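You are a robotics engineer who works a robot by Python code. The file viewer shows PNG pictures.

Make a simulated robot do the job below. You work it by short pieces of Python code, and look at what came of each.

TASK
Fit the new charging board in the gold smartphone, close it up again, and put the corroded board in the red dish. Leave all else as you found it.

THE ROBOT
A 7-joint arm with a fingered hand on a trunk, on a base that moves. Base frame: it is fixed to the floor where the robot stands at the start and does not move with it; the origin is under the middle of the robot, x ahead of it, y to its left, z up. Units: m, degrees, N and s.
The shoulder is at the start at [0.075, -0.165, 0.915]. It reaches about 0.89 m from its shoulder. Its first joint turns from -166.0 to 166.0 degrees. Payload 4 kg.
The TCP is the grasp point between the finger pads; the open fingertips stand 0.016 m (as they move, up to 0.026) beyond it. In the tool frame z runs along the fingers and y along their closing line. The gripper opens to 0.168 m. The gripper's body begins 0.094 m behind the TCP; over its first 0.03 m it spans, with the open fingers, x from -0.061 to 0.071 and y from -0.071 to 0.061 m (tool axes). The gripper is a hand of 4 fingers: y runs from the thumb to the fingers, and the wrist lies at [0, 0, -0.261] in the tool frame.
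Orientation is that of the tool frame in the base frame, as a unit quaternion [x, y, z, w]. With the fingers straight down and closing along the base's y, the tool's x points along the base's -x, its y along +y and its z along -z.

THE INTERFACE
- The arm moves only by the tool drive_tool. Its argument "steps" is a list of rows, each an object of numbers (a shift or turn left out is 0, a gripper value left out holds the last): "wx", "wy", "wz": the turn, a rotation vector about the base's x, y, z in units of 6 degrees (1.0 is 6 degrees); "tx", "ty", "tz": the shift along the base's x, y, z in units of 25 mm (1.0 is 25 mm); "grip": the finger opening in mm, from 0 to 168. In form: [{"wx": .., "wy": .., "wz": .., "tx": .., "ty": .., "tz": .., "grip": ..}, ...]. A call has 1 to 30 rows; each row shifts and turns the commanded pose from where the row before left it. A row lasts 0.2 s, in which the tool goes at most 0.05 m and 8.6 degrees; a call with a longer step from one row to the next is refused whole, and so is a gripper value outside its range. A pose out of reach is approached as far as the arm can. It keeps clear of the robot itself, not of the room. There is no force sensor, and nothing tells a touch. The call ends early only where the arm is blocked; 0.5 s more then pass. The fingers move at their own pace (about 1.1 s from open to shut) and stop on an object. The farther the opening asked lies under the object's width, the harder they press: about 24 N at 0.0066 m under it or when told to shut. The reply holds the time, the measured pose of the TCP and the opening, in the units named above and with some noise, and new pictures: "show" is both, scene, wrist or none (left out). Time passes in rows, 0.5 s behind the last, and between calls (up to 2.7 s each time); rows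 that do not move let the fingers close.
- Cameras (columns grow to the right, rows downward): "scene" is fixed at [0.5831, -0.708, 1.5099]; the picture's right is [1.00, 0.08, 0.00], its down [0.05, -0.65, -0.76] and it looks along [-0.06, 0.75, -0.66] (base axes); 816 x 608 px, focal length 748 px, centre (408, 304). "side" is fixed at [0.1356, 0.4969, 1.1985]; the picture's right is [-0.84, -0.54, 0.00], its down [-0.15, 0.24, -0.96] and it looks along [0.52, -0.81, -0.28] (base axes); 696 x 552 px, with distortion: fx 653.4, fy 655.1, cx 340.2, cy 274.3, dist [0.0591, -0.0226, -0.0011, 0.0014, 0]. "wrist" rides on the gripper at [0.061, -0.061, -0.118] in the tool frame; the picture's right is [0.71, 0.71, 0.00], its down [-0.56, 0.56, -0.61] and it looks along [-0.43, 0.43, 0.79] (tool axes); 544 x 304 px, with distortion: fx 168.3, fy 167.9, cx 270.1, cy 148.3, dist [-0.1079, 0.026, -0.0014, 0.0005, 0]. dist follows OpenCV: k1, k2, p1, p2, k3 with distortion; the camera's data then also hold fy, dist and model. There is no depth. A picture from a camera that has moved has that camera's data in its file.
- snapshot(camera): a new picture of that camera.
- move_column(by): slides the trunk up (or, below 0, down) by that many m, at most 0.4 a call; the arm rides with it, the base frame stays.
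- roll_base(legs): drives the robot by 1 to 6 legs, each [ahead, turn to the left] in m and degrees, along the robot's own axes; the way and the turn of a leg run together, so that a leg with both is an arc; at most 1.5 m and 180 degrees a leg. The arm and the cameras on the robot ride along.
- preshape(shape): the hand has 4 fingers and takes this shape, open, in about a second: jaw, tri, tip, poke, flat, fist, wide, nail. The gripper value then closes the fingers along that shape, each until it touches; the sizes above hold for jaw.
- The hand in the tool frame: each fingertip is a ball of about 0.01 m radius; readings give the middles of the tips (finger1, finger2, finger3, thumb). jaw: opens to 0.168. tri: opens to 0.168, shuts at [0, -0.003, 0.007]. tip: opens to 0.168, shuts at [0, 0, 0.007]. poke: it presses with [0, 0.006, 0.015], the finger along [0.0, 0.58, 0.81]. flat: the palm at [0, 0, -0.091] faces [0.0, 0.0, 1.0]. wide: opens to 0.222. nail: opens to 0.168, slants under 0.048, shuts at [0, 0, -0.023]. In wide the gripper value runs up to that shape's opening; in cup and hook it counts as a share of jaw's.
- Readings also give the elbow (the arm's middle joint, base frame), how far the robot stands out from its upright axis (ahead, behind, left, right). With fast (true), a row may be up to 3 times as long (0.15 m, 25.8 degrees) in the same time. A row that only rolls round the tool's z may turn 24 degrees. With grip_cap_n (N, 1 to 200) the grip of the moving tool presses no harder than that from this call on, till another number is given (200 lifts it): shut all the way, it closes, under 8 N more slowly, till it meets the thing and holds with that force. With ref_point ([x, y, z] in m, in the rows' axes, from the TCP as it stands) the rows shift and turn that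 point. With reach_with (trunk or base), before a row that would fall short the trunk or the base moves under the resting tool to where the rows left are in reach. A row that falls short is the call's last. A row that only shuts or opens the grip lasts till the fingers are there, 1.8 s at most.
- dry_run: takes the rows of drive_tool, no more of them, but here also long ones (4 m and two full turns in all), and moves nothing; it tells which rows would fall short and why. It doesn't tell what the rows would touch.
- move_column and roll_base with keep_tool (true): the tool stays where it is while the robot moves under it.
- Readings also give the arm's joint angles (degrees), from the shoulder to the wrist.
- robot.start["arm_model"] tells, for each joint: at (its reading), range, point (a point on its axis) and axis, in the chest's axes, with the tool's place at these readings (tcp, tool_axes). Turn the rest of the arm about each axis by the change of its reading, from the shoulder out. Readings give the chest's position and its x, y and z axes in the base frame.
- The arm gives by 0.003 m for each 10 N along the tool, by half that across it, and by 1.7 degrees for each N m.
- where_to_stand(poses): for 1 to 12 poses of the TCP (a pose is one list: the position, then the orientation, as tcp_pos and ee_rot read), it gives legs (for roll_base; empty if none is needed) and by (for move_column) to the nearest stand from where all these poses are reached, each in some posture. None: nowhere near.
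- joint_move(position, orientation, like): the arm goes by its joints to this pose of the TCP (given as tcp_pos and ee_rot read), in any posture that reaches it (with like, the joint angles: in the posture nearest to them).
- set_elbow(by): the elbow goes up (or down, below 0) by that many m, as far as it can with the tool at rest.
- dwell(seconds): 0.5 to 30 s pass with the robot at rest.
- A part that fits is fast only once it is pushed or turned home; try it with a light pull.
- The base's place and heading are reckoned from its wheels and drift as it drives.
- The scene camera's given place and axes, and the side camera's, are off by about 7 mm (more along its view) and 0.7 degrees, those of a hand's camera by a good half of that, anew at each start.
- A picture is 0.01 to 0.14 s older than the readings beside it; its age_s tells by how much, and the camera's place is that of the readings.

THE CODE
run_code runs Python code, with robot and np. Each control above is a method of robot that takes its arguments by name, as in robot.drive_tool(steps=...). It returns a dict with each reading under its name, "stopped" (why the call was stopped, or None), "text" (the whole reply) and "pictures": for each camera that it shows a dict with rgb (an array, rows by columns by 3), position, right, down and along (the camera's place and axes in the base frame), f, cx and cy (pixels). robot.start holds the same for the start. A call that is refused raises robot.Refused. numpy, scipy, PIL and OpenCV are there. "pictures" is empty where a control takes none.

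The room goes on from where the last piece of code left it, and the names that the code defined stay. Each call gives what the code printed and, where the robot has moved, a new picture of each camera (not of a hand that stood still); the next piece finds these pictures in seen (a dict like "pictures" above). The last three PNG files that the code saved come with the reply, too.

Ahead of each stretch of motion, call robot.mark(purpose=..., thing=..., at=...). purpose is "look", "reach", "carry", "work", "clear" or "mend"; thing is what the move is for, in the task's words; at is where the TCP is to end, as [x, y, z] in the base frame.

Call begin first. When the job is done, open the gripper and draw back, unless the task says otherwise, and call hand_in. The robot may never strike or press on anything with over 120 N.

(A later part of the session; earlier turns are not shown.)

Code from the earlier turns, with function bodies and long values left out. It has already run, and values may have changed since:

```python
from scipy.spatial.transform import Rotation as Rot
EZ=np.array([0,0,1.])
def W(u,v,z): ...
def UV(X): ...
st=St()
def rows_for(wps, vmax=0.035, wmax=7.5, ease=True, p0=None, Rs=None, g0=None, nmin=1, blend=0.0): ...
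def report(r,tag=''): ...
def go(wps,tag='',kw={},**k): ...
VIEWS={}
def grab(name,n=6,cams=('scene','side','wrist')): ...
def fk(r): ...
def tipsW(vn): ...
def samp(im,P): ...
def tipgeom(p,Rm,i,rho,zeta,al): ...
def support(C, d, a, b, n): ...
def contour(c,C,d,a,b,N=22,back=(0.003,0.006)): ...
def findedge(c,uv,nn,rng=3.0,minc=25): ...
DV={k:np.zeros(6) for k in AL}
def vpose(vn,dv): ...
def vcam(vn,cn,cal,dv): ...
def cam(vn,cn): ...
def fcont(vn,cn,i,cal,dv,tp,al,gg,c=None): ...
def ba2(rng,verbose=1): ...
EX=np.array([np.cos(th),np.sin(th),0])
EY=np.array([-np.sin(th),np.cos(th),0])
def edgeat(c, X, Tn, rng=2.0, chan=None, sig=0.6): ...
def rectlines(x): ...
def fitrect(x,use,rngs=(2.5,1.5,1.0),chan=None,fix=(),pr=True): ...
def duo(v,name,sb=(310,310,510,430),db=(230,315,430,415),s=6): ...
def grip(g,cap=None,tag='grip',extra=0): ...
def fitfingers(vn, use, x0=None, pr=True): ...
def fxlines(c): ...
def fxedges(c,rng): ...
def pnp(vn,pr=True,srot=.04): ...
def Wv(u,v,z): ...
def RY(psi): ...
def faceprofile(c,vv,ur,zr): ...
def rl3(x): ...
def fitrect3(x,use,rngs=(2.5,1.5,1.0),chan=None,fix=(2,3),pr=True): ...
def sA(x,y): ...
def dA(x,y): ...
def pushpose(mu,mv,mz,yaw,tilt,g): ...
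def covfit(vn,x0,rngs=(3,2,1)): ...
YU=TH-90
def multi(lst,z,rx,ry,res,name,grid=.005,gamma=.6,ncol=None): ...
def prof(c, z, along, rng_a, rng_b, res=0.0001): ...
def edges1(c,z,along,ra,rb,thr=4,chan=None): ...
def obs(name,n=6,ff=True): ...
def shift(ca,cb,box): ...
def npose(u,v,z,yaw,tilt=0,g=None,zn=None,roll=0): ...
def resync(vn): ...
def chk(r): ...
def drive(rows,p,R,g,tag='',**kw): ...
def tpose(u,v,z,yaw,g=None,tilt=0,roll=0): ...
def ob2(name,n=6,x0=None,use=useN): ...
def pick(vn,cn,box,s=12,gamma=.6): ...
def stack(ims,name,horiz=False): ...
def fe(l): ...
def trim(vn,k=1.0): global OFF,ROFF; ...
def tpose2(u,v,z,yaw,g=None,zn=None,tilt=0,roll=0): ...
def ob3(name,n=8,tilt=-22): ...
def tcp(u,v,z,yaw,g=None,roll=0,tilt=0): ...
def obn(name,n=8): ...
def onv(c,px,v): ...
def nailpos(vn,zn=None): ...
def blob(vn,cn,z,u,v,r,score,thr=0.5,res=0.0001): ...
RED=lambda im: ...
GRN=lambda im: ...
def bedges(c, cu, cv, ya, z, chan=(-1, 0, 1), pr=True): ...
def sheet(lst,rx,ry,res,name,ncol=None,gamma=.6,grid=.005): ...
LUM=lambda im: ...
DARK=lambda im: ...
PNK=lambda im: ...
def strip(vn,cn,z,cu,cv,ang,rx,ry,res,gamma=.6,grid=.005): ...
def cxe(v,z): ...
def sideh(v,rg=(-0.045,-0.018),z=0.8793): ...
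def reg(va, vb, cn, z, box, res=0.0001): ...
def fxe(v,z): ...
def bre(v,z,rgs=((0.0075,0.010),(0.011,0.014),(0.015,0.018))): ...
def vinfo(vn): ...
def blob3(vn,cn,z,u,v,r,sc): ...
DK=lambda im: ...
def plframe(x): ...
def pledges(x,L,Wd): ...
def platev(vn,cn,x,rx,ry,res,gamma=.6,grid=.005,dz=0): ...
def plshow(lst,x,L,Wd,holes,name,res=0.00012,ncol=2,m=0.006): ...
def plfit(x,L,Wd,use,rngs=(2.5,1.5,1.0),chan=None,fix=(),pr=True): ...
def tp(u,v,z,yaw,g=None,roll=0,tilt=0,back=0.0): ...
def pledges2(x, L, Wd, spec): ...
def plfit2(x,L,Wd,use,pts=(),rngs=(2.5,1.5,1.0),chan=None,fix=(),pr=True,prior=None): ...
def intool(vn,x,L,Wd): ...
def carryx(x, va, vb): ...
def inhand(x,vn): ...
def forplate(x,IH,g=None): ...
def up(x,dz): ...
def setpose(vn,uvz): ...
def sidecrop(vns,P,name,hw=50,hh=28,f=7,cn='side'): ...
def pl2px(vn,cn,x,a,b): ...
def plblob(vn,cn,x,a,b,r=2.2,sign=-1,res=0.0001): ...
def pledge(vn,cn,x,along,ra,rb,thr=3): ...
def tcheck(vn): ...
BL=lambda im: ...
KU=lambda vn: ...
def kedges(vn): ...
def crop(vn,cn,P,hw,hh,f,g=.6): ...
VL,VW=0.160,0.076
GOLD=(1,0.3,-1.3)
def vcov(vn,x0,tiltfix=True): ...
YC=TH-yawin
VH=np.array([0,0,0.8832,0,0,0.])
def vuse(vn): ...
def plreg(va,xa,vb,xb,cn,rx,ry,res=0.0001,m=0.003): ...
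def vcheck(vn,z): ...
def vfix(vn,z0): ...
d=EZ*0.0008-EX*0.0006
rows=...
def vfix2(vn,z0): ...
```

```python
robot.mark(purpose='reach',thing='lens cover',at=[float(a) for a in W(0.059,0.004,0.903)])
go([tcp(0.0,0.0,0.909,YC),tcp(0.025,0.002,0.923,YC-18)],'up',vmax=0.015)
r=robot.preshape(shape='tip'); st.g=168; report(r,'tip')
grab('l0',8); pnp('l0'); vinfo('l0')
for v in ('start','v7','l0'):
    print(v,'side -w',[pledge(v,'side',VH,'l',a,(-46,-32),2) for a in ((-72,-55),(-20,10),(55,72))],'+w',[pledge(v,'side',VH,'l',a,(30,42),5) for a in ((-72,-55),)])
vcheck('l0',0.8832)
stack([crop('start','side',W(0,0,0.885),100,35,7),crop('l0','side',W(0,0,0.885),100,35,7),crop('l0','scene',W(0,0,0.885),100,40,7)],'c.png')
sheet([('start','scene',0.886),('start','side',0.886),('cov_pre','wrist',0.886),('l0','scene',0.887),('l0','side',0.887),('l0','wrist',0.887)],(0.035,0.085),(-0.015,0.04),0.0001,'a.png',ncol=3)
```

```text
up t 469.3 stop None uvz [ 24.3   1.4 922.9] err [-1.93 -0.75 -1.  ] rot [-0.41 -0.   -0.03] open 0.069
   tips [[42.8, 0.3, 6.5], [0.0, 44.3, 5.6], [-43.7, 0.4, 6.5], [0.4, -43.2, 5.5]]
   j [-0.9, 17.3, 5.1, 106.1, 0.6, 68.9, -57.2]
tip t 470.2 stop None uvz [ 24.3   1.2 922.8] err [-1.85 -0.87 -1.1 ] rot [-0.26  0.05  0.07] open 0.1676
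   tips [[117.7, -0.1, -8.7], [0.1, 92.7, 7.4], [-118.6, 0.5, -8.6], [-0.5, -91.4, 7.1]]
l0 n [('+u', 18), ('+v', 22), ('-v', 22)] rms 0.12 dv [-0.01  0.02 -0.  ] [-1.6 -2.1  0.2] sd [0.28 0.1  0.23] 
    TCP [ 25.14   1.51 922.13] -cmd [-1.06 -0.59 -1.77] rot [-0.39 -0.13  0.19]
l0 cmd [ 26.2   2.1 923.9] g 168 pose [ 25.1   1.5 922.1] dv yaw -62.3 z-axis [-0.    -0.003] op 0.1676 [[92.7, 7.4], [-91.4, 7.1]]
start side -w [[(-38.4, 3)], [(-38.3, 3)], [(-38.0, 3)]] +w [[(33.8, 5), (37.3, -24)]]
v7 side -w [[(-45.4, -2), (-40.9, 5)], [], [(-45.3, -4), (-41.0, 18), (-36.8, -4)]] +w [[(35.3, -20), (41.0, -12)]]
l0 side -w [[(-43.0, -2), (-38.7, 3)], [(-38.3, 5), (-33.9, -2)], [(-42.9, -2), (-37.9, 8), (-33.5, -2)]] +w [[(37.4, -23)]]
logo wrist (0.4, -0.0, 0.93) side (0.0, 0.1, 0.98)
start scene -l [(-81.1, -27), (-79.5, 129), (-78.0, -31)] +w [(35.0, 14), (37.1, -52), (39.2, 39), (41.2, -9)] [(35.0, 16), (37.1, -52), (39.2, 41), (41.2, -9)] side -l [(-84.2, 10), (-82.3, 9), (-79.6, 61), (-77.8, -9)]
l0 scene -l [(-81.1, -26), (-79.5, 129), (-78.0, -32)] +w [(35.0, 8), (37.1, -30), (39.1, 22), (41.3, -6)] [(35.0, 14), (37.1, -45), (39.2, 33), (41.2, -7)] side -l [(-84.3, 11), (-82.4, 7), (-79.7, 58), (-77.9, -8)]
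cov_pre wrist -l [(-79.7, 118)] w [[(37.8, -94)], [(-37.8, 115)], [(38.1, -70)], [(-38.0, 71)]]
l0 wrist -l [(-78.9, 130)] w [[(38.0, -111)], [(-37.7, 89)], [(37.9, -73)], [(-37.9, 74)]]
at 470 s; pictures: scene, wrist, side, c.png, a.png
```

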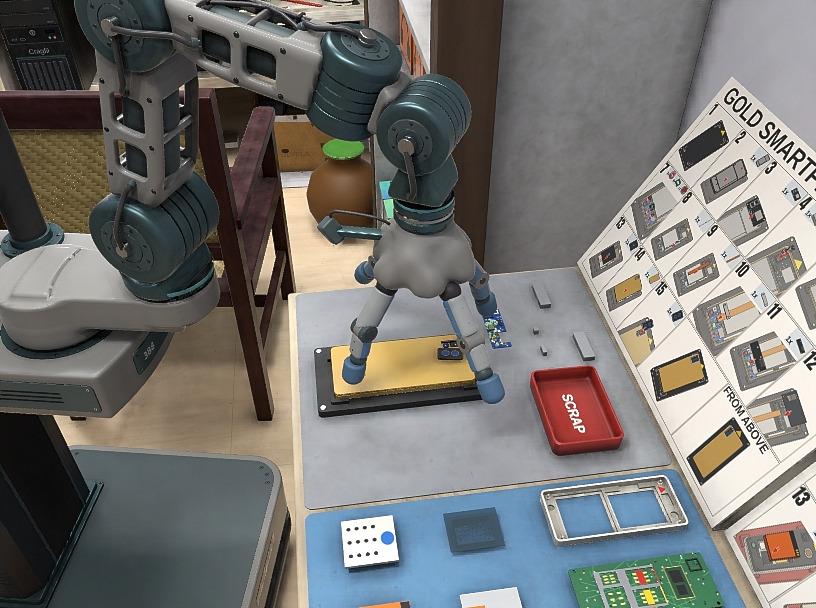

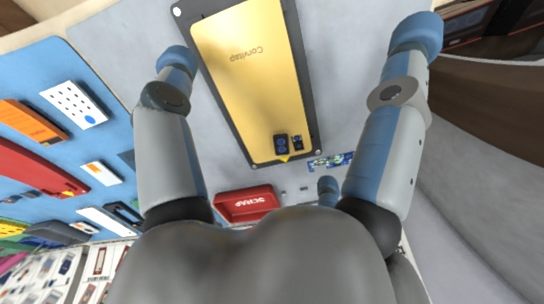

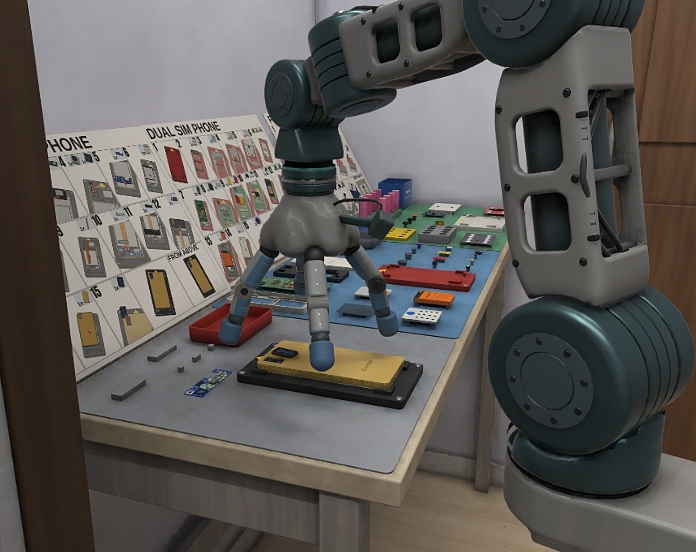

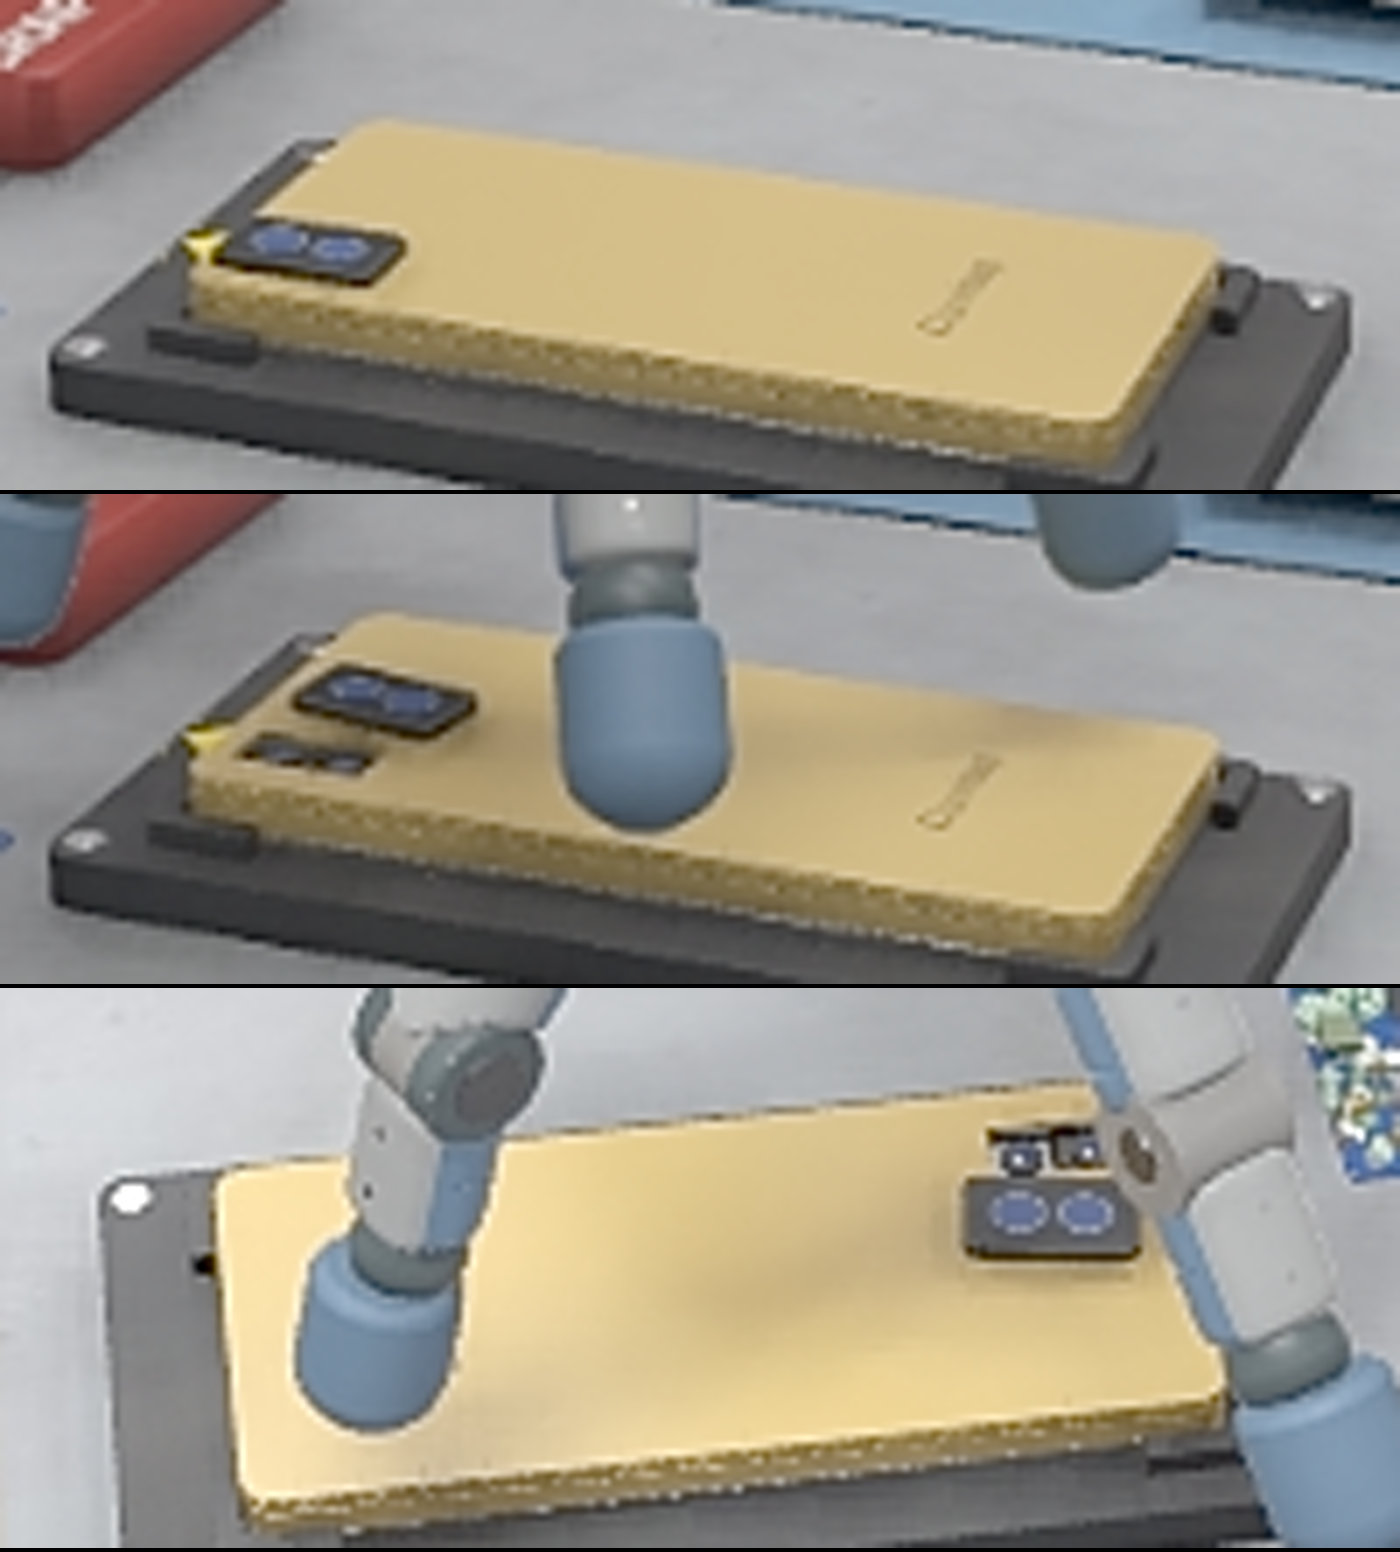

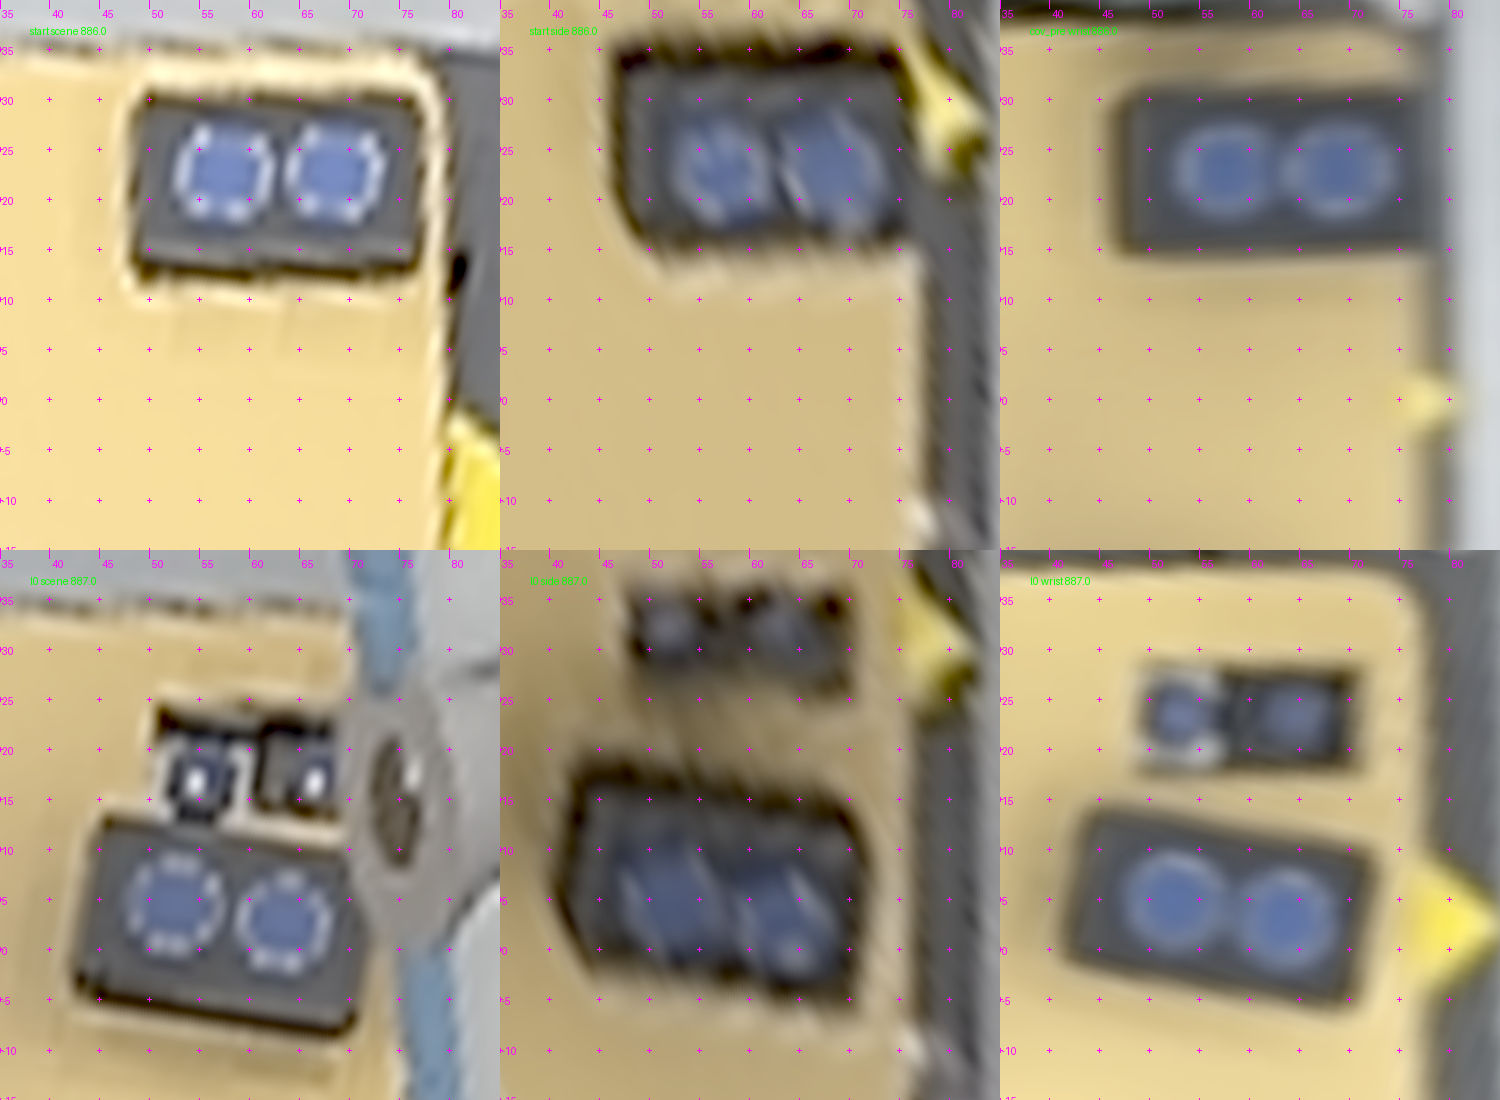

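```python
OFF=EX*0.0012+EY*-0.0003+EZ*0.0009; ROFF=Rot.from_rotvec(np.radians([0.4,0.0,0.0]))
LG=(0.0579,0.00385); YL=YU-8.8
wps=[tcp(0.052,0.0035,0.919,YL+4,16),tcp(*LG,0.914,YL,16),tcp(*LG,0.9085,YL,16)]
rows,p,R,g=rows_for(wps,vmax=0.008,wmax=6,g0=16)
for q in rows: q['grip']=16.0
print(len(rows)); drive(rows,p,R,16,'tolens',grip_cap_n=4)
ob3('l1',tilt=-38); vinfo('l1')
def lens(vn,cn,z,cu,cv,yaw=0):
    out=[]
    for s in (-1,1):
        u=cu+s*0.00555*np.cos(np.radians(yaw)); v=cv+s*0.00555*np.sin(np.radians(yaw))
        b,dia=blob(vn,cn,z,u,v,0.0052,lambda im: np.clip(im[...,2]-im[...,0]-8,0,None),thr=0.45); out.append((b.tolist(),dia))
    return out
print(lens('l1','wrist',0.887,*LG,-8.8),lens('l1','side',0.887,*LG,-8.8),lens('l0','scene',0.887,*LG,-8.8))
print(lens('start','scene',0.886,0.063,0.0229),lens('start','side',0.886,0.063,0.0229),lens('cov_pre','wrist',0.886,0.063,0.0229))
sheet([('l1','scene',0.887),('l1','side',0.887),('l1','wrist',0.887)],(0.035,0.085),(-0.015,0.04),0.0001,'a.png',ncol=3)
```

```text
10
tolens t 472.7 stop None uvz [ 58.4   3.4 908.7] err [-0.74 -0.18 -0.7 ] rot [-0.32  0.08  0.01] open 0.0188
   tips [[122.9, -0.4, -12.6], [-0.5, 19.2, 6.4], [-122.7, -0.1, -12.0], [-0.4, -16.3, 6.1]]
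   j [-5.9, 22.2, 12.8, 99.1, -0.6, 68.2, -19.7]
l1 n [('+u', 13), ('-u', 17), ('+v', 15), ('-v', 6)] rms 0.15 dv [ 0.01 -0.   -0.01] [-0.2 -0.6  0.2] sd [0.11 0.11 0.14] 
    TCP [ 57.92   3.63 909.1 ] -cmd [-1.18  0.08 -0.3 ] rot [-0.19  0.15  0.04]
l1 1 rho 23.2 zeta 7.4 tilt -33.8 n 32 rms 0.25 read [-0.5 19.2  6.4] C [ 80.8   0.1 901.7]
l1 3 rho 19.5 zeta 7.8 tilt -39.2 n 54 rms 0.26 read [ -0.4 -16.3   6.1] C [ 38.7   6.6 901.3]
l1 cmd [ 59.1   3.5 909.4] g 16 pose [ 57.9   3.6 909.1] dv yaw -98.8 z-axis [-0.002  0.004] op 0.0188 [[19.2, 6.4], [-16.3, 6.1]]
[([51.28, 4.26], np.float64(10.4)), ([63.48, 3.03], np.float64(8.0))] [([52.89, 4.83], np.float64(6.8)), ([63.01, 3.17], np.float64(7.1))] [([52.42, 4.57], np.float64(7.7)), ([63.35, 2.66], np.float64(7.8))]
[([57.42, 22.7], np.float64(8.2)), ([68.47, 22.73], np.float64(8.2))] [([57.19, 22.97], np.float64(7.9)), ([68.24, 23.17], np.float64(8.2))] [([57.94, 22.95], np.float64(8.4)), ([68.52, 22.95], np.float64(8.8))]
at 473 s; pictures: scene, wrist, side, a.png
```

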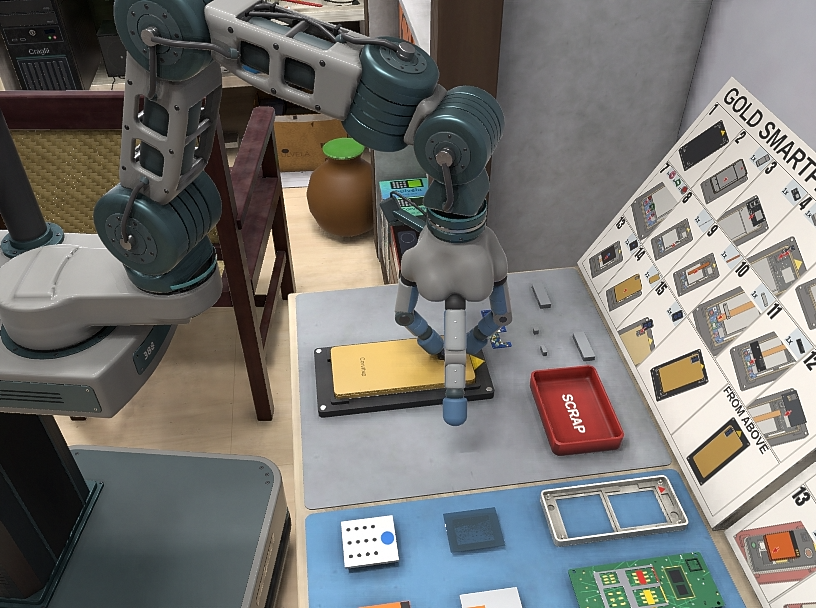

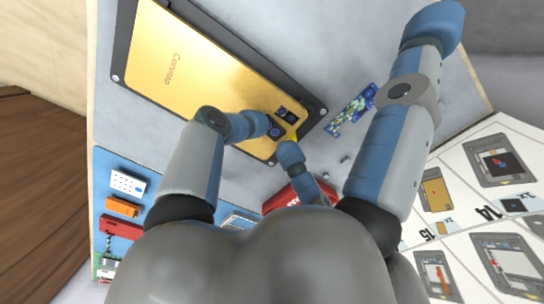

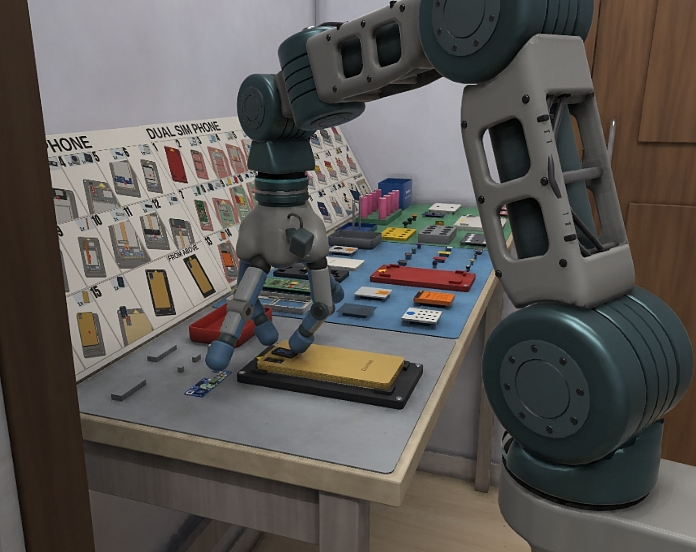

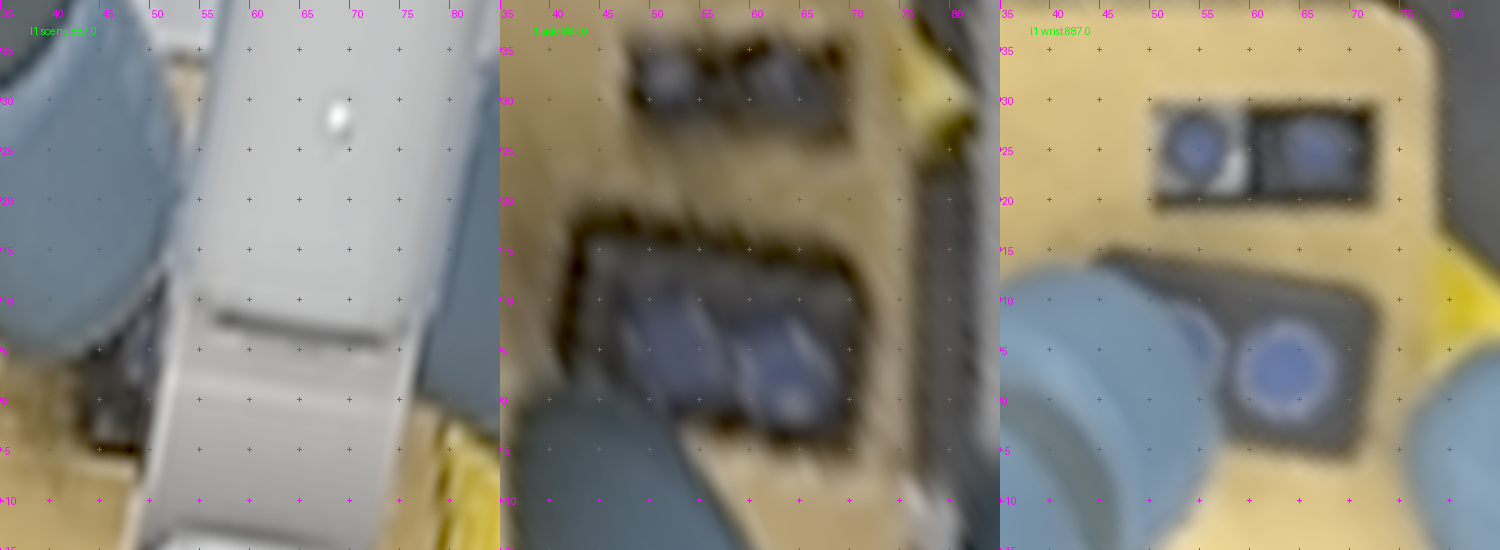

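```python
go([(st.p-EZ*0.0065+EY*0.0001,Rot.from_euler('z',-0.6,degrees=True)*st.R,None)],'down',vmax=0.003)
ob3('l2',tilt=-38); vinfo('l2'); pz=UV(vpose('l2',DV['l2'])[0])[2]; print(lens('l2','wrist',0.887,*LG,-9.5)[1],lens('l2','side',0.887,*LG,-9.5))
if pz<0.9034:
    grip(0,4,extra=2)
    t=np.array(st.last['fingertips']); s=(t[1,1]-t[3,1])*1000; print('sum',s)
    if 26<s<32:
        robot.mark(purpose='carry',thing='lens cover',at=[float(a) for a in W(0.063,0.0229,0.902)])
        go([(st.p+EZ*0.0035,None,None)],'lift',vmax=0.003)
    ob3('l3',tilt=-38); vinfo('l3'); dz=UV(vpose('l3',DV['l3'])[0])[2]-pz; print('dz',dz)
    sheet([('l3','scene',0.887+dz),('l3','side',0.887+dz),('l3','wrist',0.887+dz)],(0.035,0.085),(-0.015,0.04),0.0001,'a.png',ncol=3)
```

```text
down t 474.1 stop None uvz [ 58.6   3.5 902.4] err [-0.5  -0.13 -0.5 ] rot [-0.15 -0.07  0.2 ] open 0.0154
   tips [[124.1, -0.3, -12.8], [0.1, 17.3, 6.6], [-124.4, -0.3, -12.1], [0.3, -18.0, 6.8]]
   j [-6.0, 22.4, 13.1, 100.0, -0.6, 66.9, -19.3]
l2 n [('+u', 13), ('-u', 18), ('+v', 14), ('-v', 2)] rms 0.12 dv [0.   0.   0.01] [-0.9 -0.5 -1.7] sd [0.1  0.1  0.13] 
    TCP [ 57.25   3.52 903.06] -cmd [-1.85 -0.13  0.16] rot [-0.26 -0.09  0.16]
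l2 1 rho 20.0 zeta 8.0 tilt -43.4 n 33 rms 0.33 read [ 0.1 17.3  6.6] C [ 77.    0.3 895.1]
l2 3 rho 20.4 zeta 8.2 tilt -40.4 n 49 rms 0.27 read [  0.3 -18.    6.8] C [ 37.2   6.8 894.9]
l2 cmd [ 59.1   3.6 902.9] g 16 pose [ 57.3   3.5 903.1] dv yaw -99.2 z-axis [0.002 0.002] op 0.0154 [[17.3, 6.6], [-18.0, 6.8]]
([62.98, 2.84], np.float64(7.9)) [([51.28, 3.59], np.float64(8.8)), ([62.3, 3.12], np.float64(6.5))]
grip t 475.2 stop None uvz [ 57.6   3.2 902.9] err [-1.49 -0.42  0.  ] rot [-0.24  0.01  0.2 ] open 0.0093
   tips [[114.5, -1.0, -5.0], [-0.1, 15.1, 7.2], [-115.8, 0.3, -5.7], [0.1, -14.4, 6.8]]
   j [-6.0, 22.4, 13.1, 99.9, -0.6, 67.1, -19.3]
sum 29.5
lift t 476.4 stop None uvz [ 57.3   3.1 905.7] err [-1.82 -0.55 -0.7 ] rot [-0.24  0.01  0.2 ] open 0.0093
   tips [[107.7, 0.8, -0.9], [-0.1, 15.1, 7.2], [-114.5, -0.3, -4.0], [0.1, -14.4, 6.8]]
   j [-5.9, 22.3, 12.9, 99.6, -0.6, 67.6, -19.3]
l3 n [('+u', 13), ('-u', 18), ('+v', 13), ('-v', 3)] rms 0.14 dv [0.   0.01 0.  ] [-1.3 -1.6  0.3] sd [0.11 0.11 0.14] 
    TCP [ 56.91   3.17 906.2 ] -cmd [-2.19 -0.48 -0.2 ] rot [-0.2  -0.04  0.13]
l3 1 rho 18.0 zeta 8.3 tilt -39.8 n 31 rms 0.28 read [-0.1 15.1  7.2] C [ 74.7   0.3 897.9]
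l3 3 rho 17.3 zeta 8.3 tilt -40.7 n 50 rms 0.33 read [  0.1 -14.4   6.8] C [ 39.9   6.  897.9]
l3 cmd [ 59.1   3.6 906.4] g 0 pose [ 56.9   3.2 906.2] dv yaw -99.3 z-axis [0.001 0.003] op 0.0093 [[15.1, 7.2], [-14.4, 6.8]]
dz 0.0031450530861445447
at 476 s; pictures: scene, wrist, side, a.png
```

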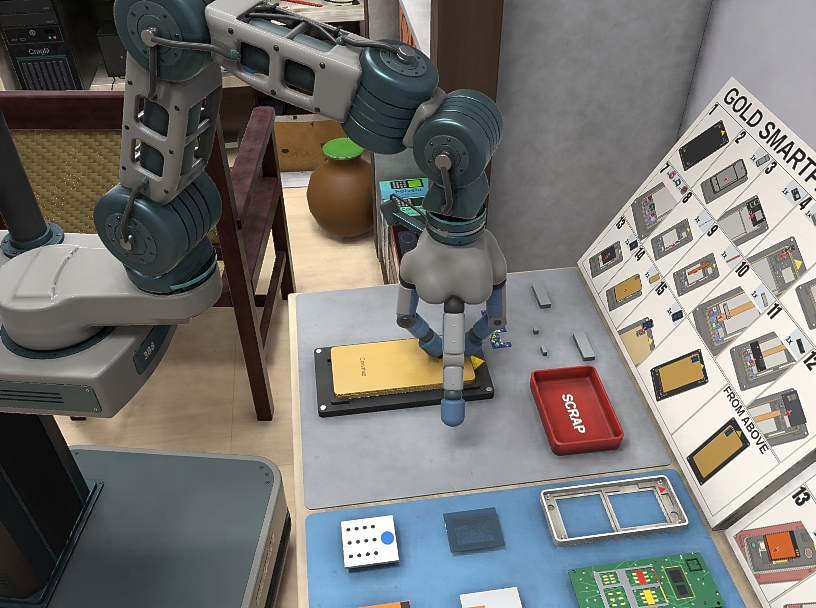

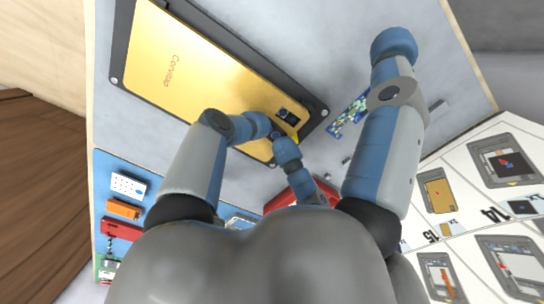

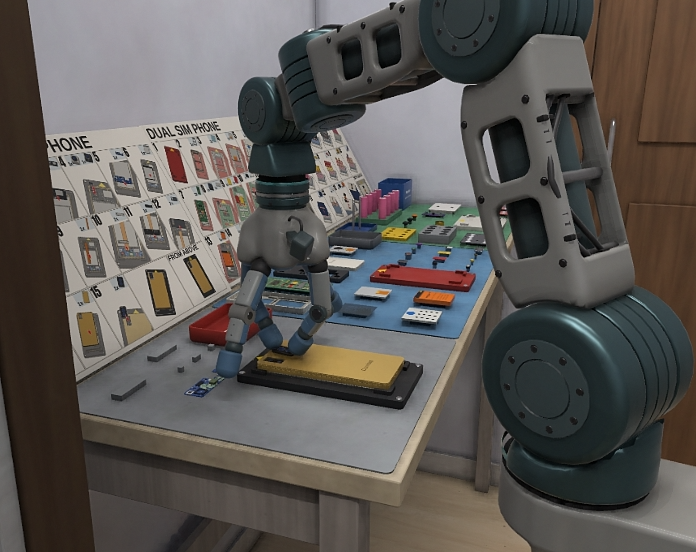

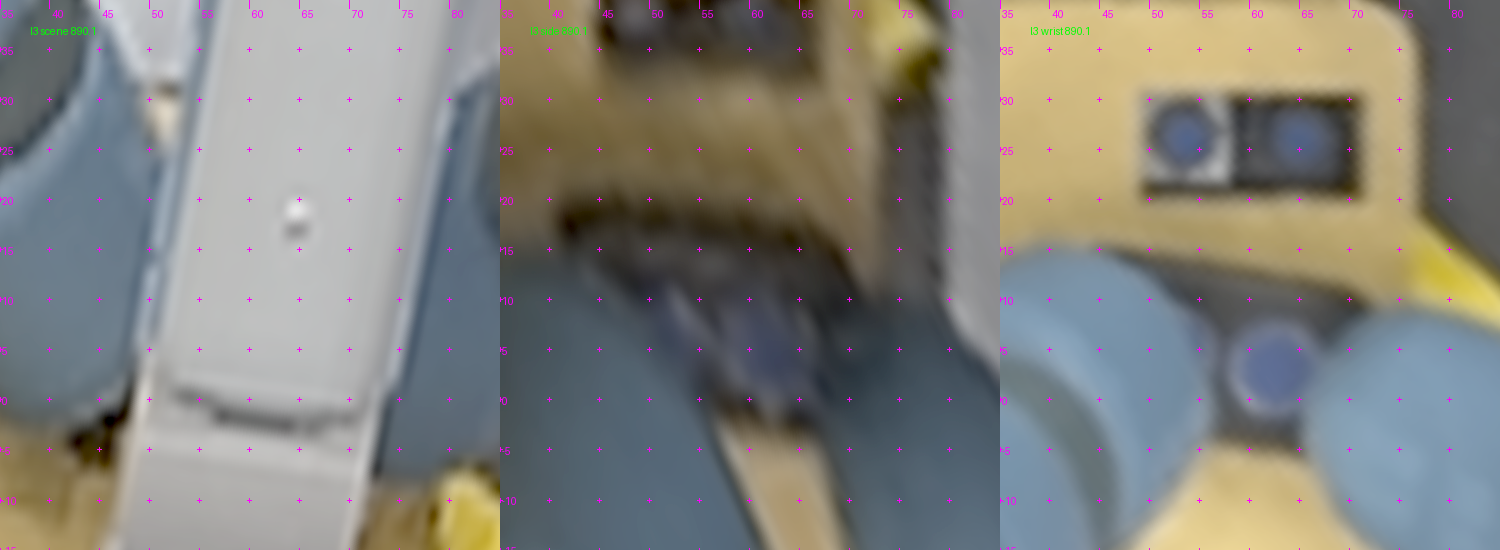

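```python
go([(st.p+EX*0.0052+EY*0.0192-EZ*0.0008,Rot.from_euler('z',9.6,degrees=True)*st.R,None)],'carry',vmax=0.006,wmax=3)
ob3('l4',tilt=-38); vinfo('l4'); z4=UV(vpose('l4',DV['l4'])[0])[2]-0.0166; print(z4)
def lshow(vn,z):
    sheet([('start','scene',0.886),('start','side',0.886),('cov_pre','wrist',0.886),(vn,'scene',z),(vn,'side',z),(vn,'wrist',z)],(0.040,0.085),(0.005,0.042),0.00009,'a.png',ncol=3)
    print(blob(vn,'wrist',z,0.0685,0.0229,0.0045,lambda im: np.clip(im[...,2]-im[...,1]-8,0,None),thr=0.45))
    X=np.r_[0.0629,0.0229,z-0.0003,0,0,0]; X0=np.r_[0.0629,0.0229,0.8857,0,0,0]
    print('wrist +w',[pledge(vn,'wrist',X,'l',a,(5,12),10) for a in ((-7,-2),(6,11))],'-w',pledge(vn,'wrist',X,'l',(-1,4),(-12,-5),10))
    print('orig  +w',[pledge('cov_pre','wrist',X0,'l',a,(5,12),10) for a in ((-7,-2),(6,11))],'-w',pledge('cov_pre','wrist',X0,'l',(-1,4),(-12,-5),10))
    print('side +w',[pledge(vn,'side',X,'l',a,(8,18),5) for a in ((-12,-6),(0,6))],'orig',[pledge('start','side',X0,'l',a,(8,18),5) for a in ((-12,-6),(0,6))])
lshow('l4',z4)
```

```text
carry t 477.9 stop None uvz [ 63.4  20.5 904.4] err [-0.93 -2.36 -1.2 ] rot [-0.25  0.12 -0.05] open 0.0093
   tips [[107.7, 0.8, -0.9], [-0.1, 15.1, 7.2], [-114.5, -0.3, -4.0], [0.1, -14.4, 6.8]]
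   j [-6.5, 20.0, 12.3, 100.5, -0.3, 67.3, -26.0]
l4 n [('+u', 15), ('-u', 14), ('+v', 13), ('-v', 1)] rms 0.14 dv [ 0.    0.   -0.02] [-1.5 -1.6 -1. ] sd [0.11 0.12 0.14] 
    TCP [ 62.53  22.3  905.45] -cmd [-1.77 -0.55 -0.15] rot [-0.28  0.1   0.06]
l4 1 rho 18.0 zeta 8.3 tilt -35.1 n 22 rms 0.20 read [-0.1 15.1  7.2] C [ 80.5  22.4 897.1]
l4 3 rho 17.3 zeta 8.3 tilt -40.0 n 57 rms 0.30 read [  0.1 -14.4   6.8] C [ 45.2  22.2 897.2]
l4 cmd [ 64.3  22.8 905.6] g 0 pose [ 62.5  22.3 905.4] dv yaw -89.7 z-axis [-0.002  0.003] op 0.0093 [[15.1, 7.2], [-14.4, 6.8]]
0.8888469975756496
(array([68.52, 22.82]), np.float64(8.2))
wrist +w [[(5.3, -14), (9.6, 29)], [(9.5, 29)]] -w [(-8.7, -35)]
orig  +w [[(5.3, -14), (8.7, 24)], [(5.3, -11), (9.0, 38)]] -w [(-8.9, -49)]
side +w [[(17.0, 16)], [(12.9, -6), (16.5, 18)]] orig [[(9.1, -17), (13.0, 33)], [(9.2, -18), (13.3, 45), (17.5, -13)]]
at 478 s; pictures: scene, wrist, side, a.png
```

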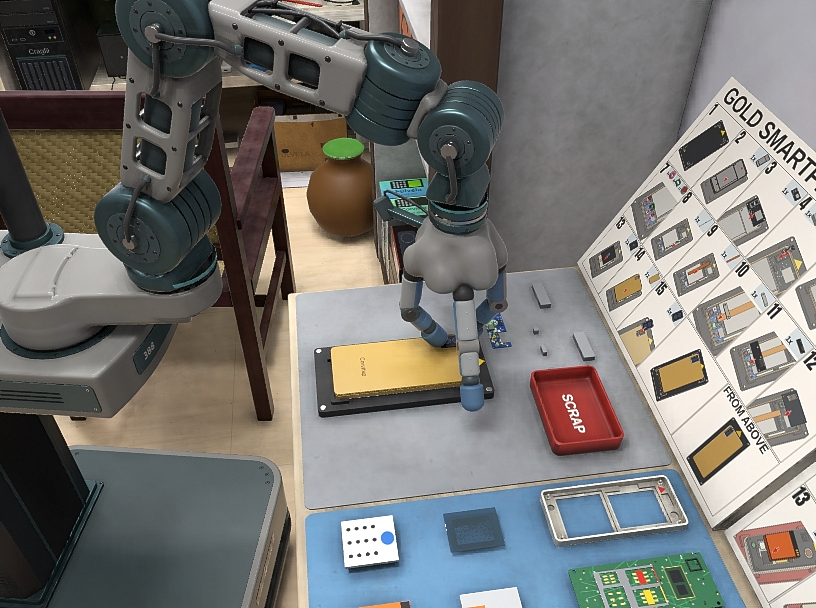

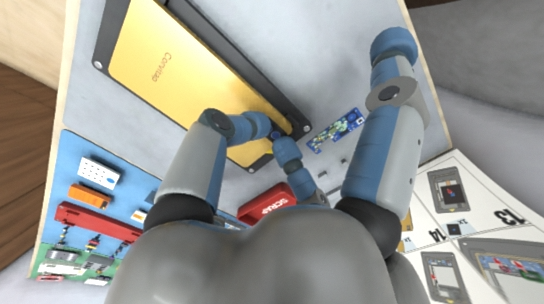

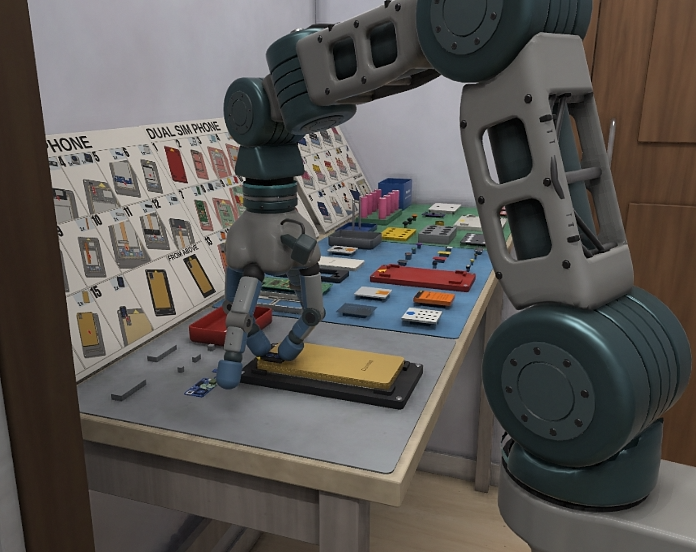

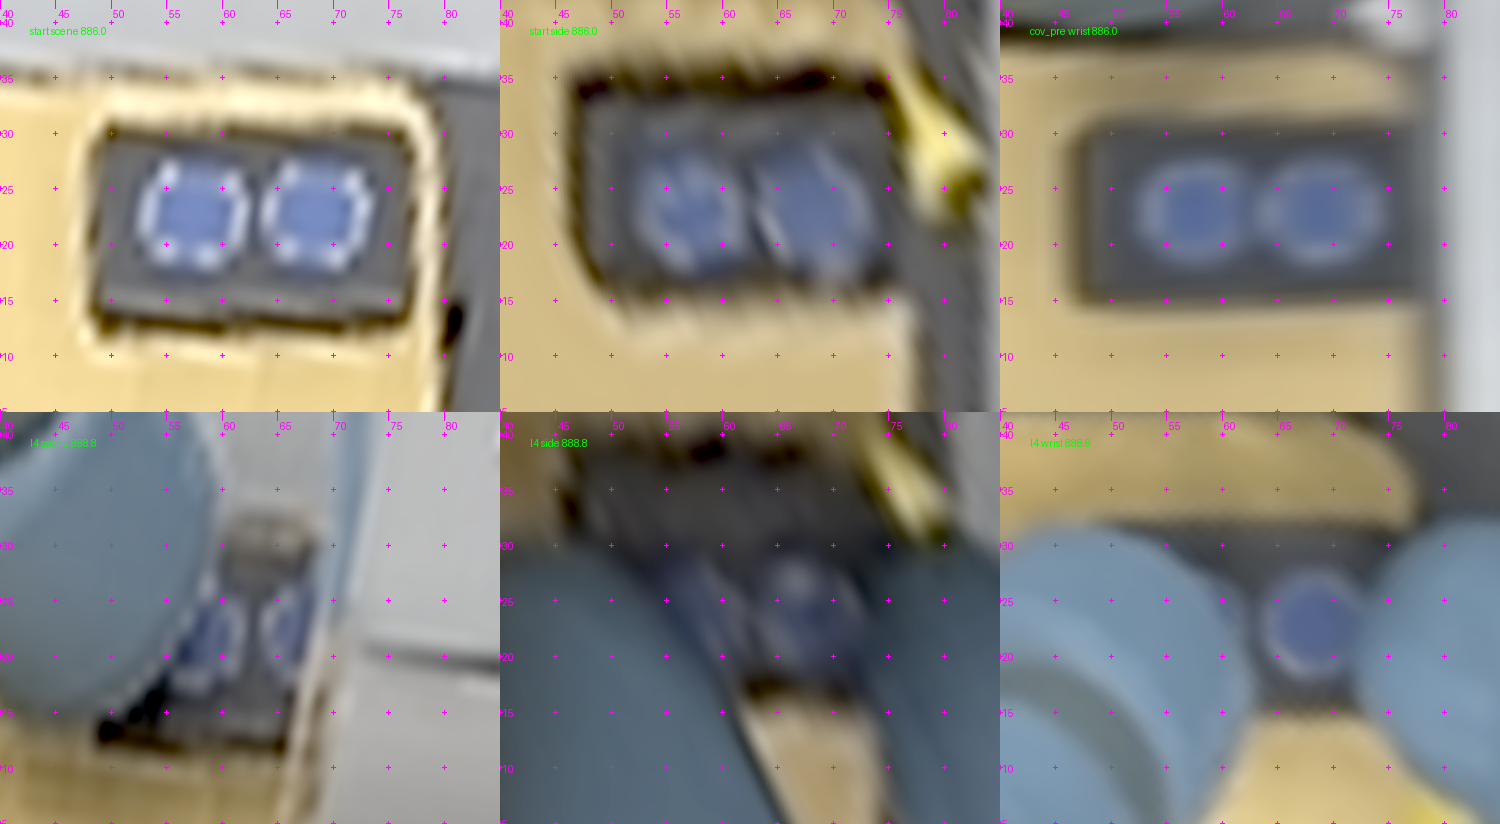

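```python
go([(st.p+EY*0.0002+EX*0.0001-EZ*0.0036,None,None)],'seat',vmax=0.0015)
ob3('l5',tilt=-38); vinfo('l5')
lshow('l5',0.886)
```

```text
seat t 479.0 stop None uvz [ 63.2  21.5 901.2] err [-1.22 -1.6  -0.8 ] rot [-0.25  0.12 -0.05] open 0.0092
   tips [[107.7, 0.8, -0.9], [-0.1, 15.1, 7.2], [-114.5, -0.3, -4.0], [0.0, -15.1, 7.7]]
   j [-6.5, 20.0, 12.5, 100.8, -0.4, 66.9, -26.0]
l5 n [('+u', 15), ('-u', 14), ('+v', 13), ('-v', 1)] rms 0.08 dv [-0.    0.01 -0.01] [-2.3 -0.9 -0.2] sd [0.11 0.11 0.13] 
    TCP [ 63.02  22.33 902.37] -cmd [-1.38 -0.72  0.37] rot [-0.2   0.11 -0.03]
l5 1 rho 18.0 zeta 8.3 tilt -30.0 n 20 rms 0.16 read [-0.1 15.1  7.2] C [ 81.   22.4 894.1]
l5 3 rho 17.6 zeta 8.2 tilt -33.7 n 57 rms 0.28 read [  0.  -15.1   7.7] C [ 45.4  22.3 894.3]
l5 cmd [ 64.4  23.  902. ] g 0 pose [ 63.   22.3 902.4] dv yaw -89.8 z-axis [-0.002  0.004] op 0.0092 [[15.1, 7.2], [-15.1, 7.7]]
(array([68.73, 22.97]), np.float64(8.3))
wrist +w [[(5.3, -17), (9.7, 38)], [(9.6, 38)]] -w [(-8.5, -37)]
orig  +w [[(5.3, -14), (8.7, 24)], [(5.3, -11), (9.0, 38)]] -w [(-8.9, -49)]
side +w [[(13.1, 16)], [(9.5, -8), (13.3, 25), (16.8, -5)]] orig [[(9.1, -17), (13.0, 33)], [(9.2, -18), (13.3, 45), (17.5, -13)]]
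at 479 s; pictures: scene, wrist, side, a.png
```

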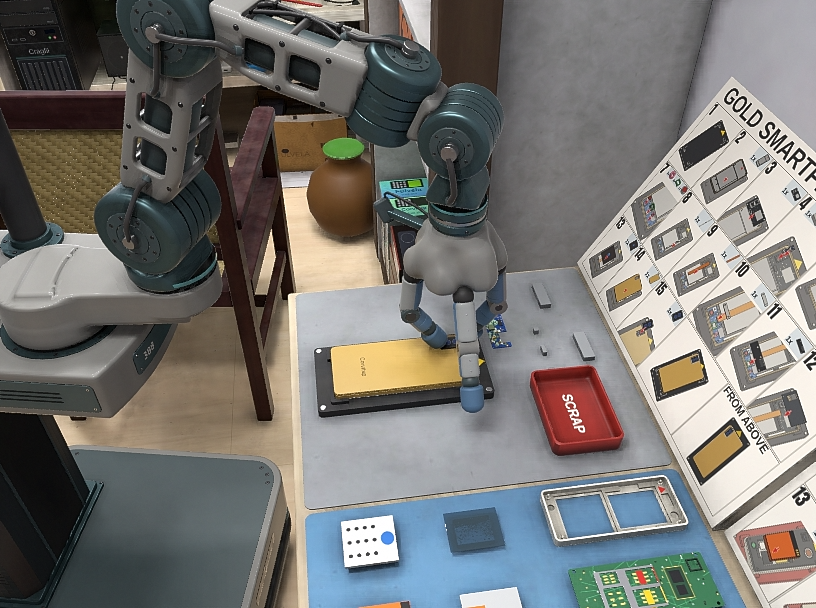

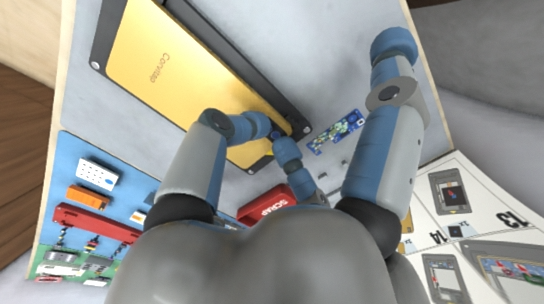

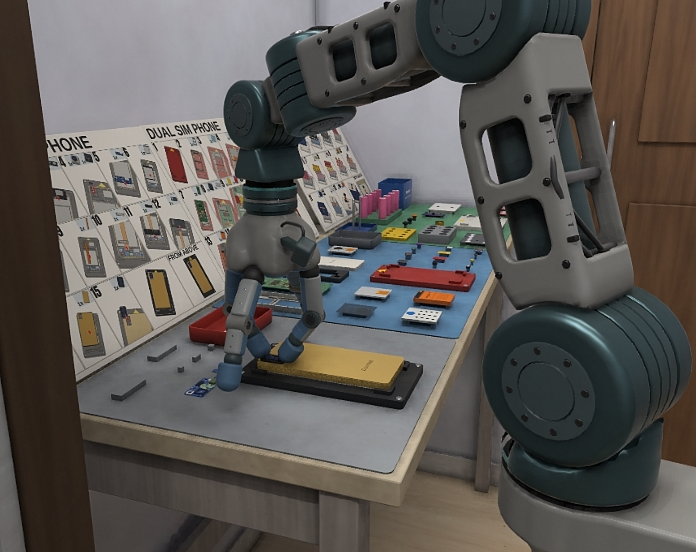

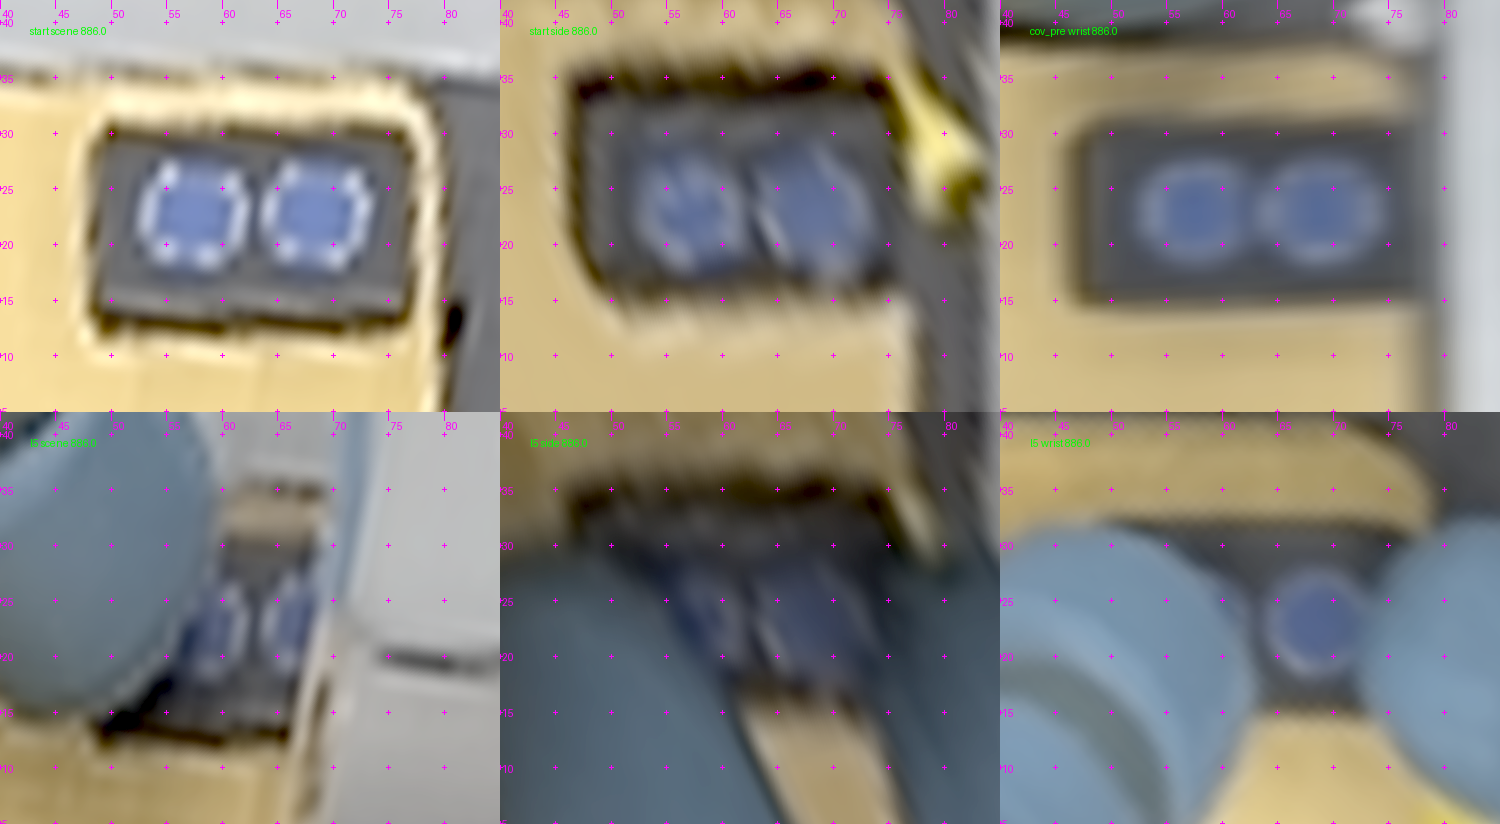

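```python
lshow('l5',0.886)
```

```text
(array([68.73, 22.97]), np.float64(8.3))
wrist +w [[(5.3, -17), (9.7, 38)], [(9.6, 38)]] -w [(-8.5, -37)]
orig  +w [[(5.3, -14), (8.7, 24)], [(5.3, -11), (9.0, 38)]] -w [(-8.9, -49)]
side +w [[(13.1, 16)], [(9.5, -8), (13.3, 25), (16.8, -5)]] orig [[(9.1, -17), (13.0, 33)], [(9.2, -18), (13.3, 45), (17.5, -13)]]
at 479 s; pictures: a.png
```

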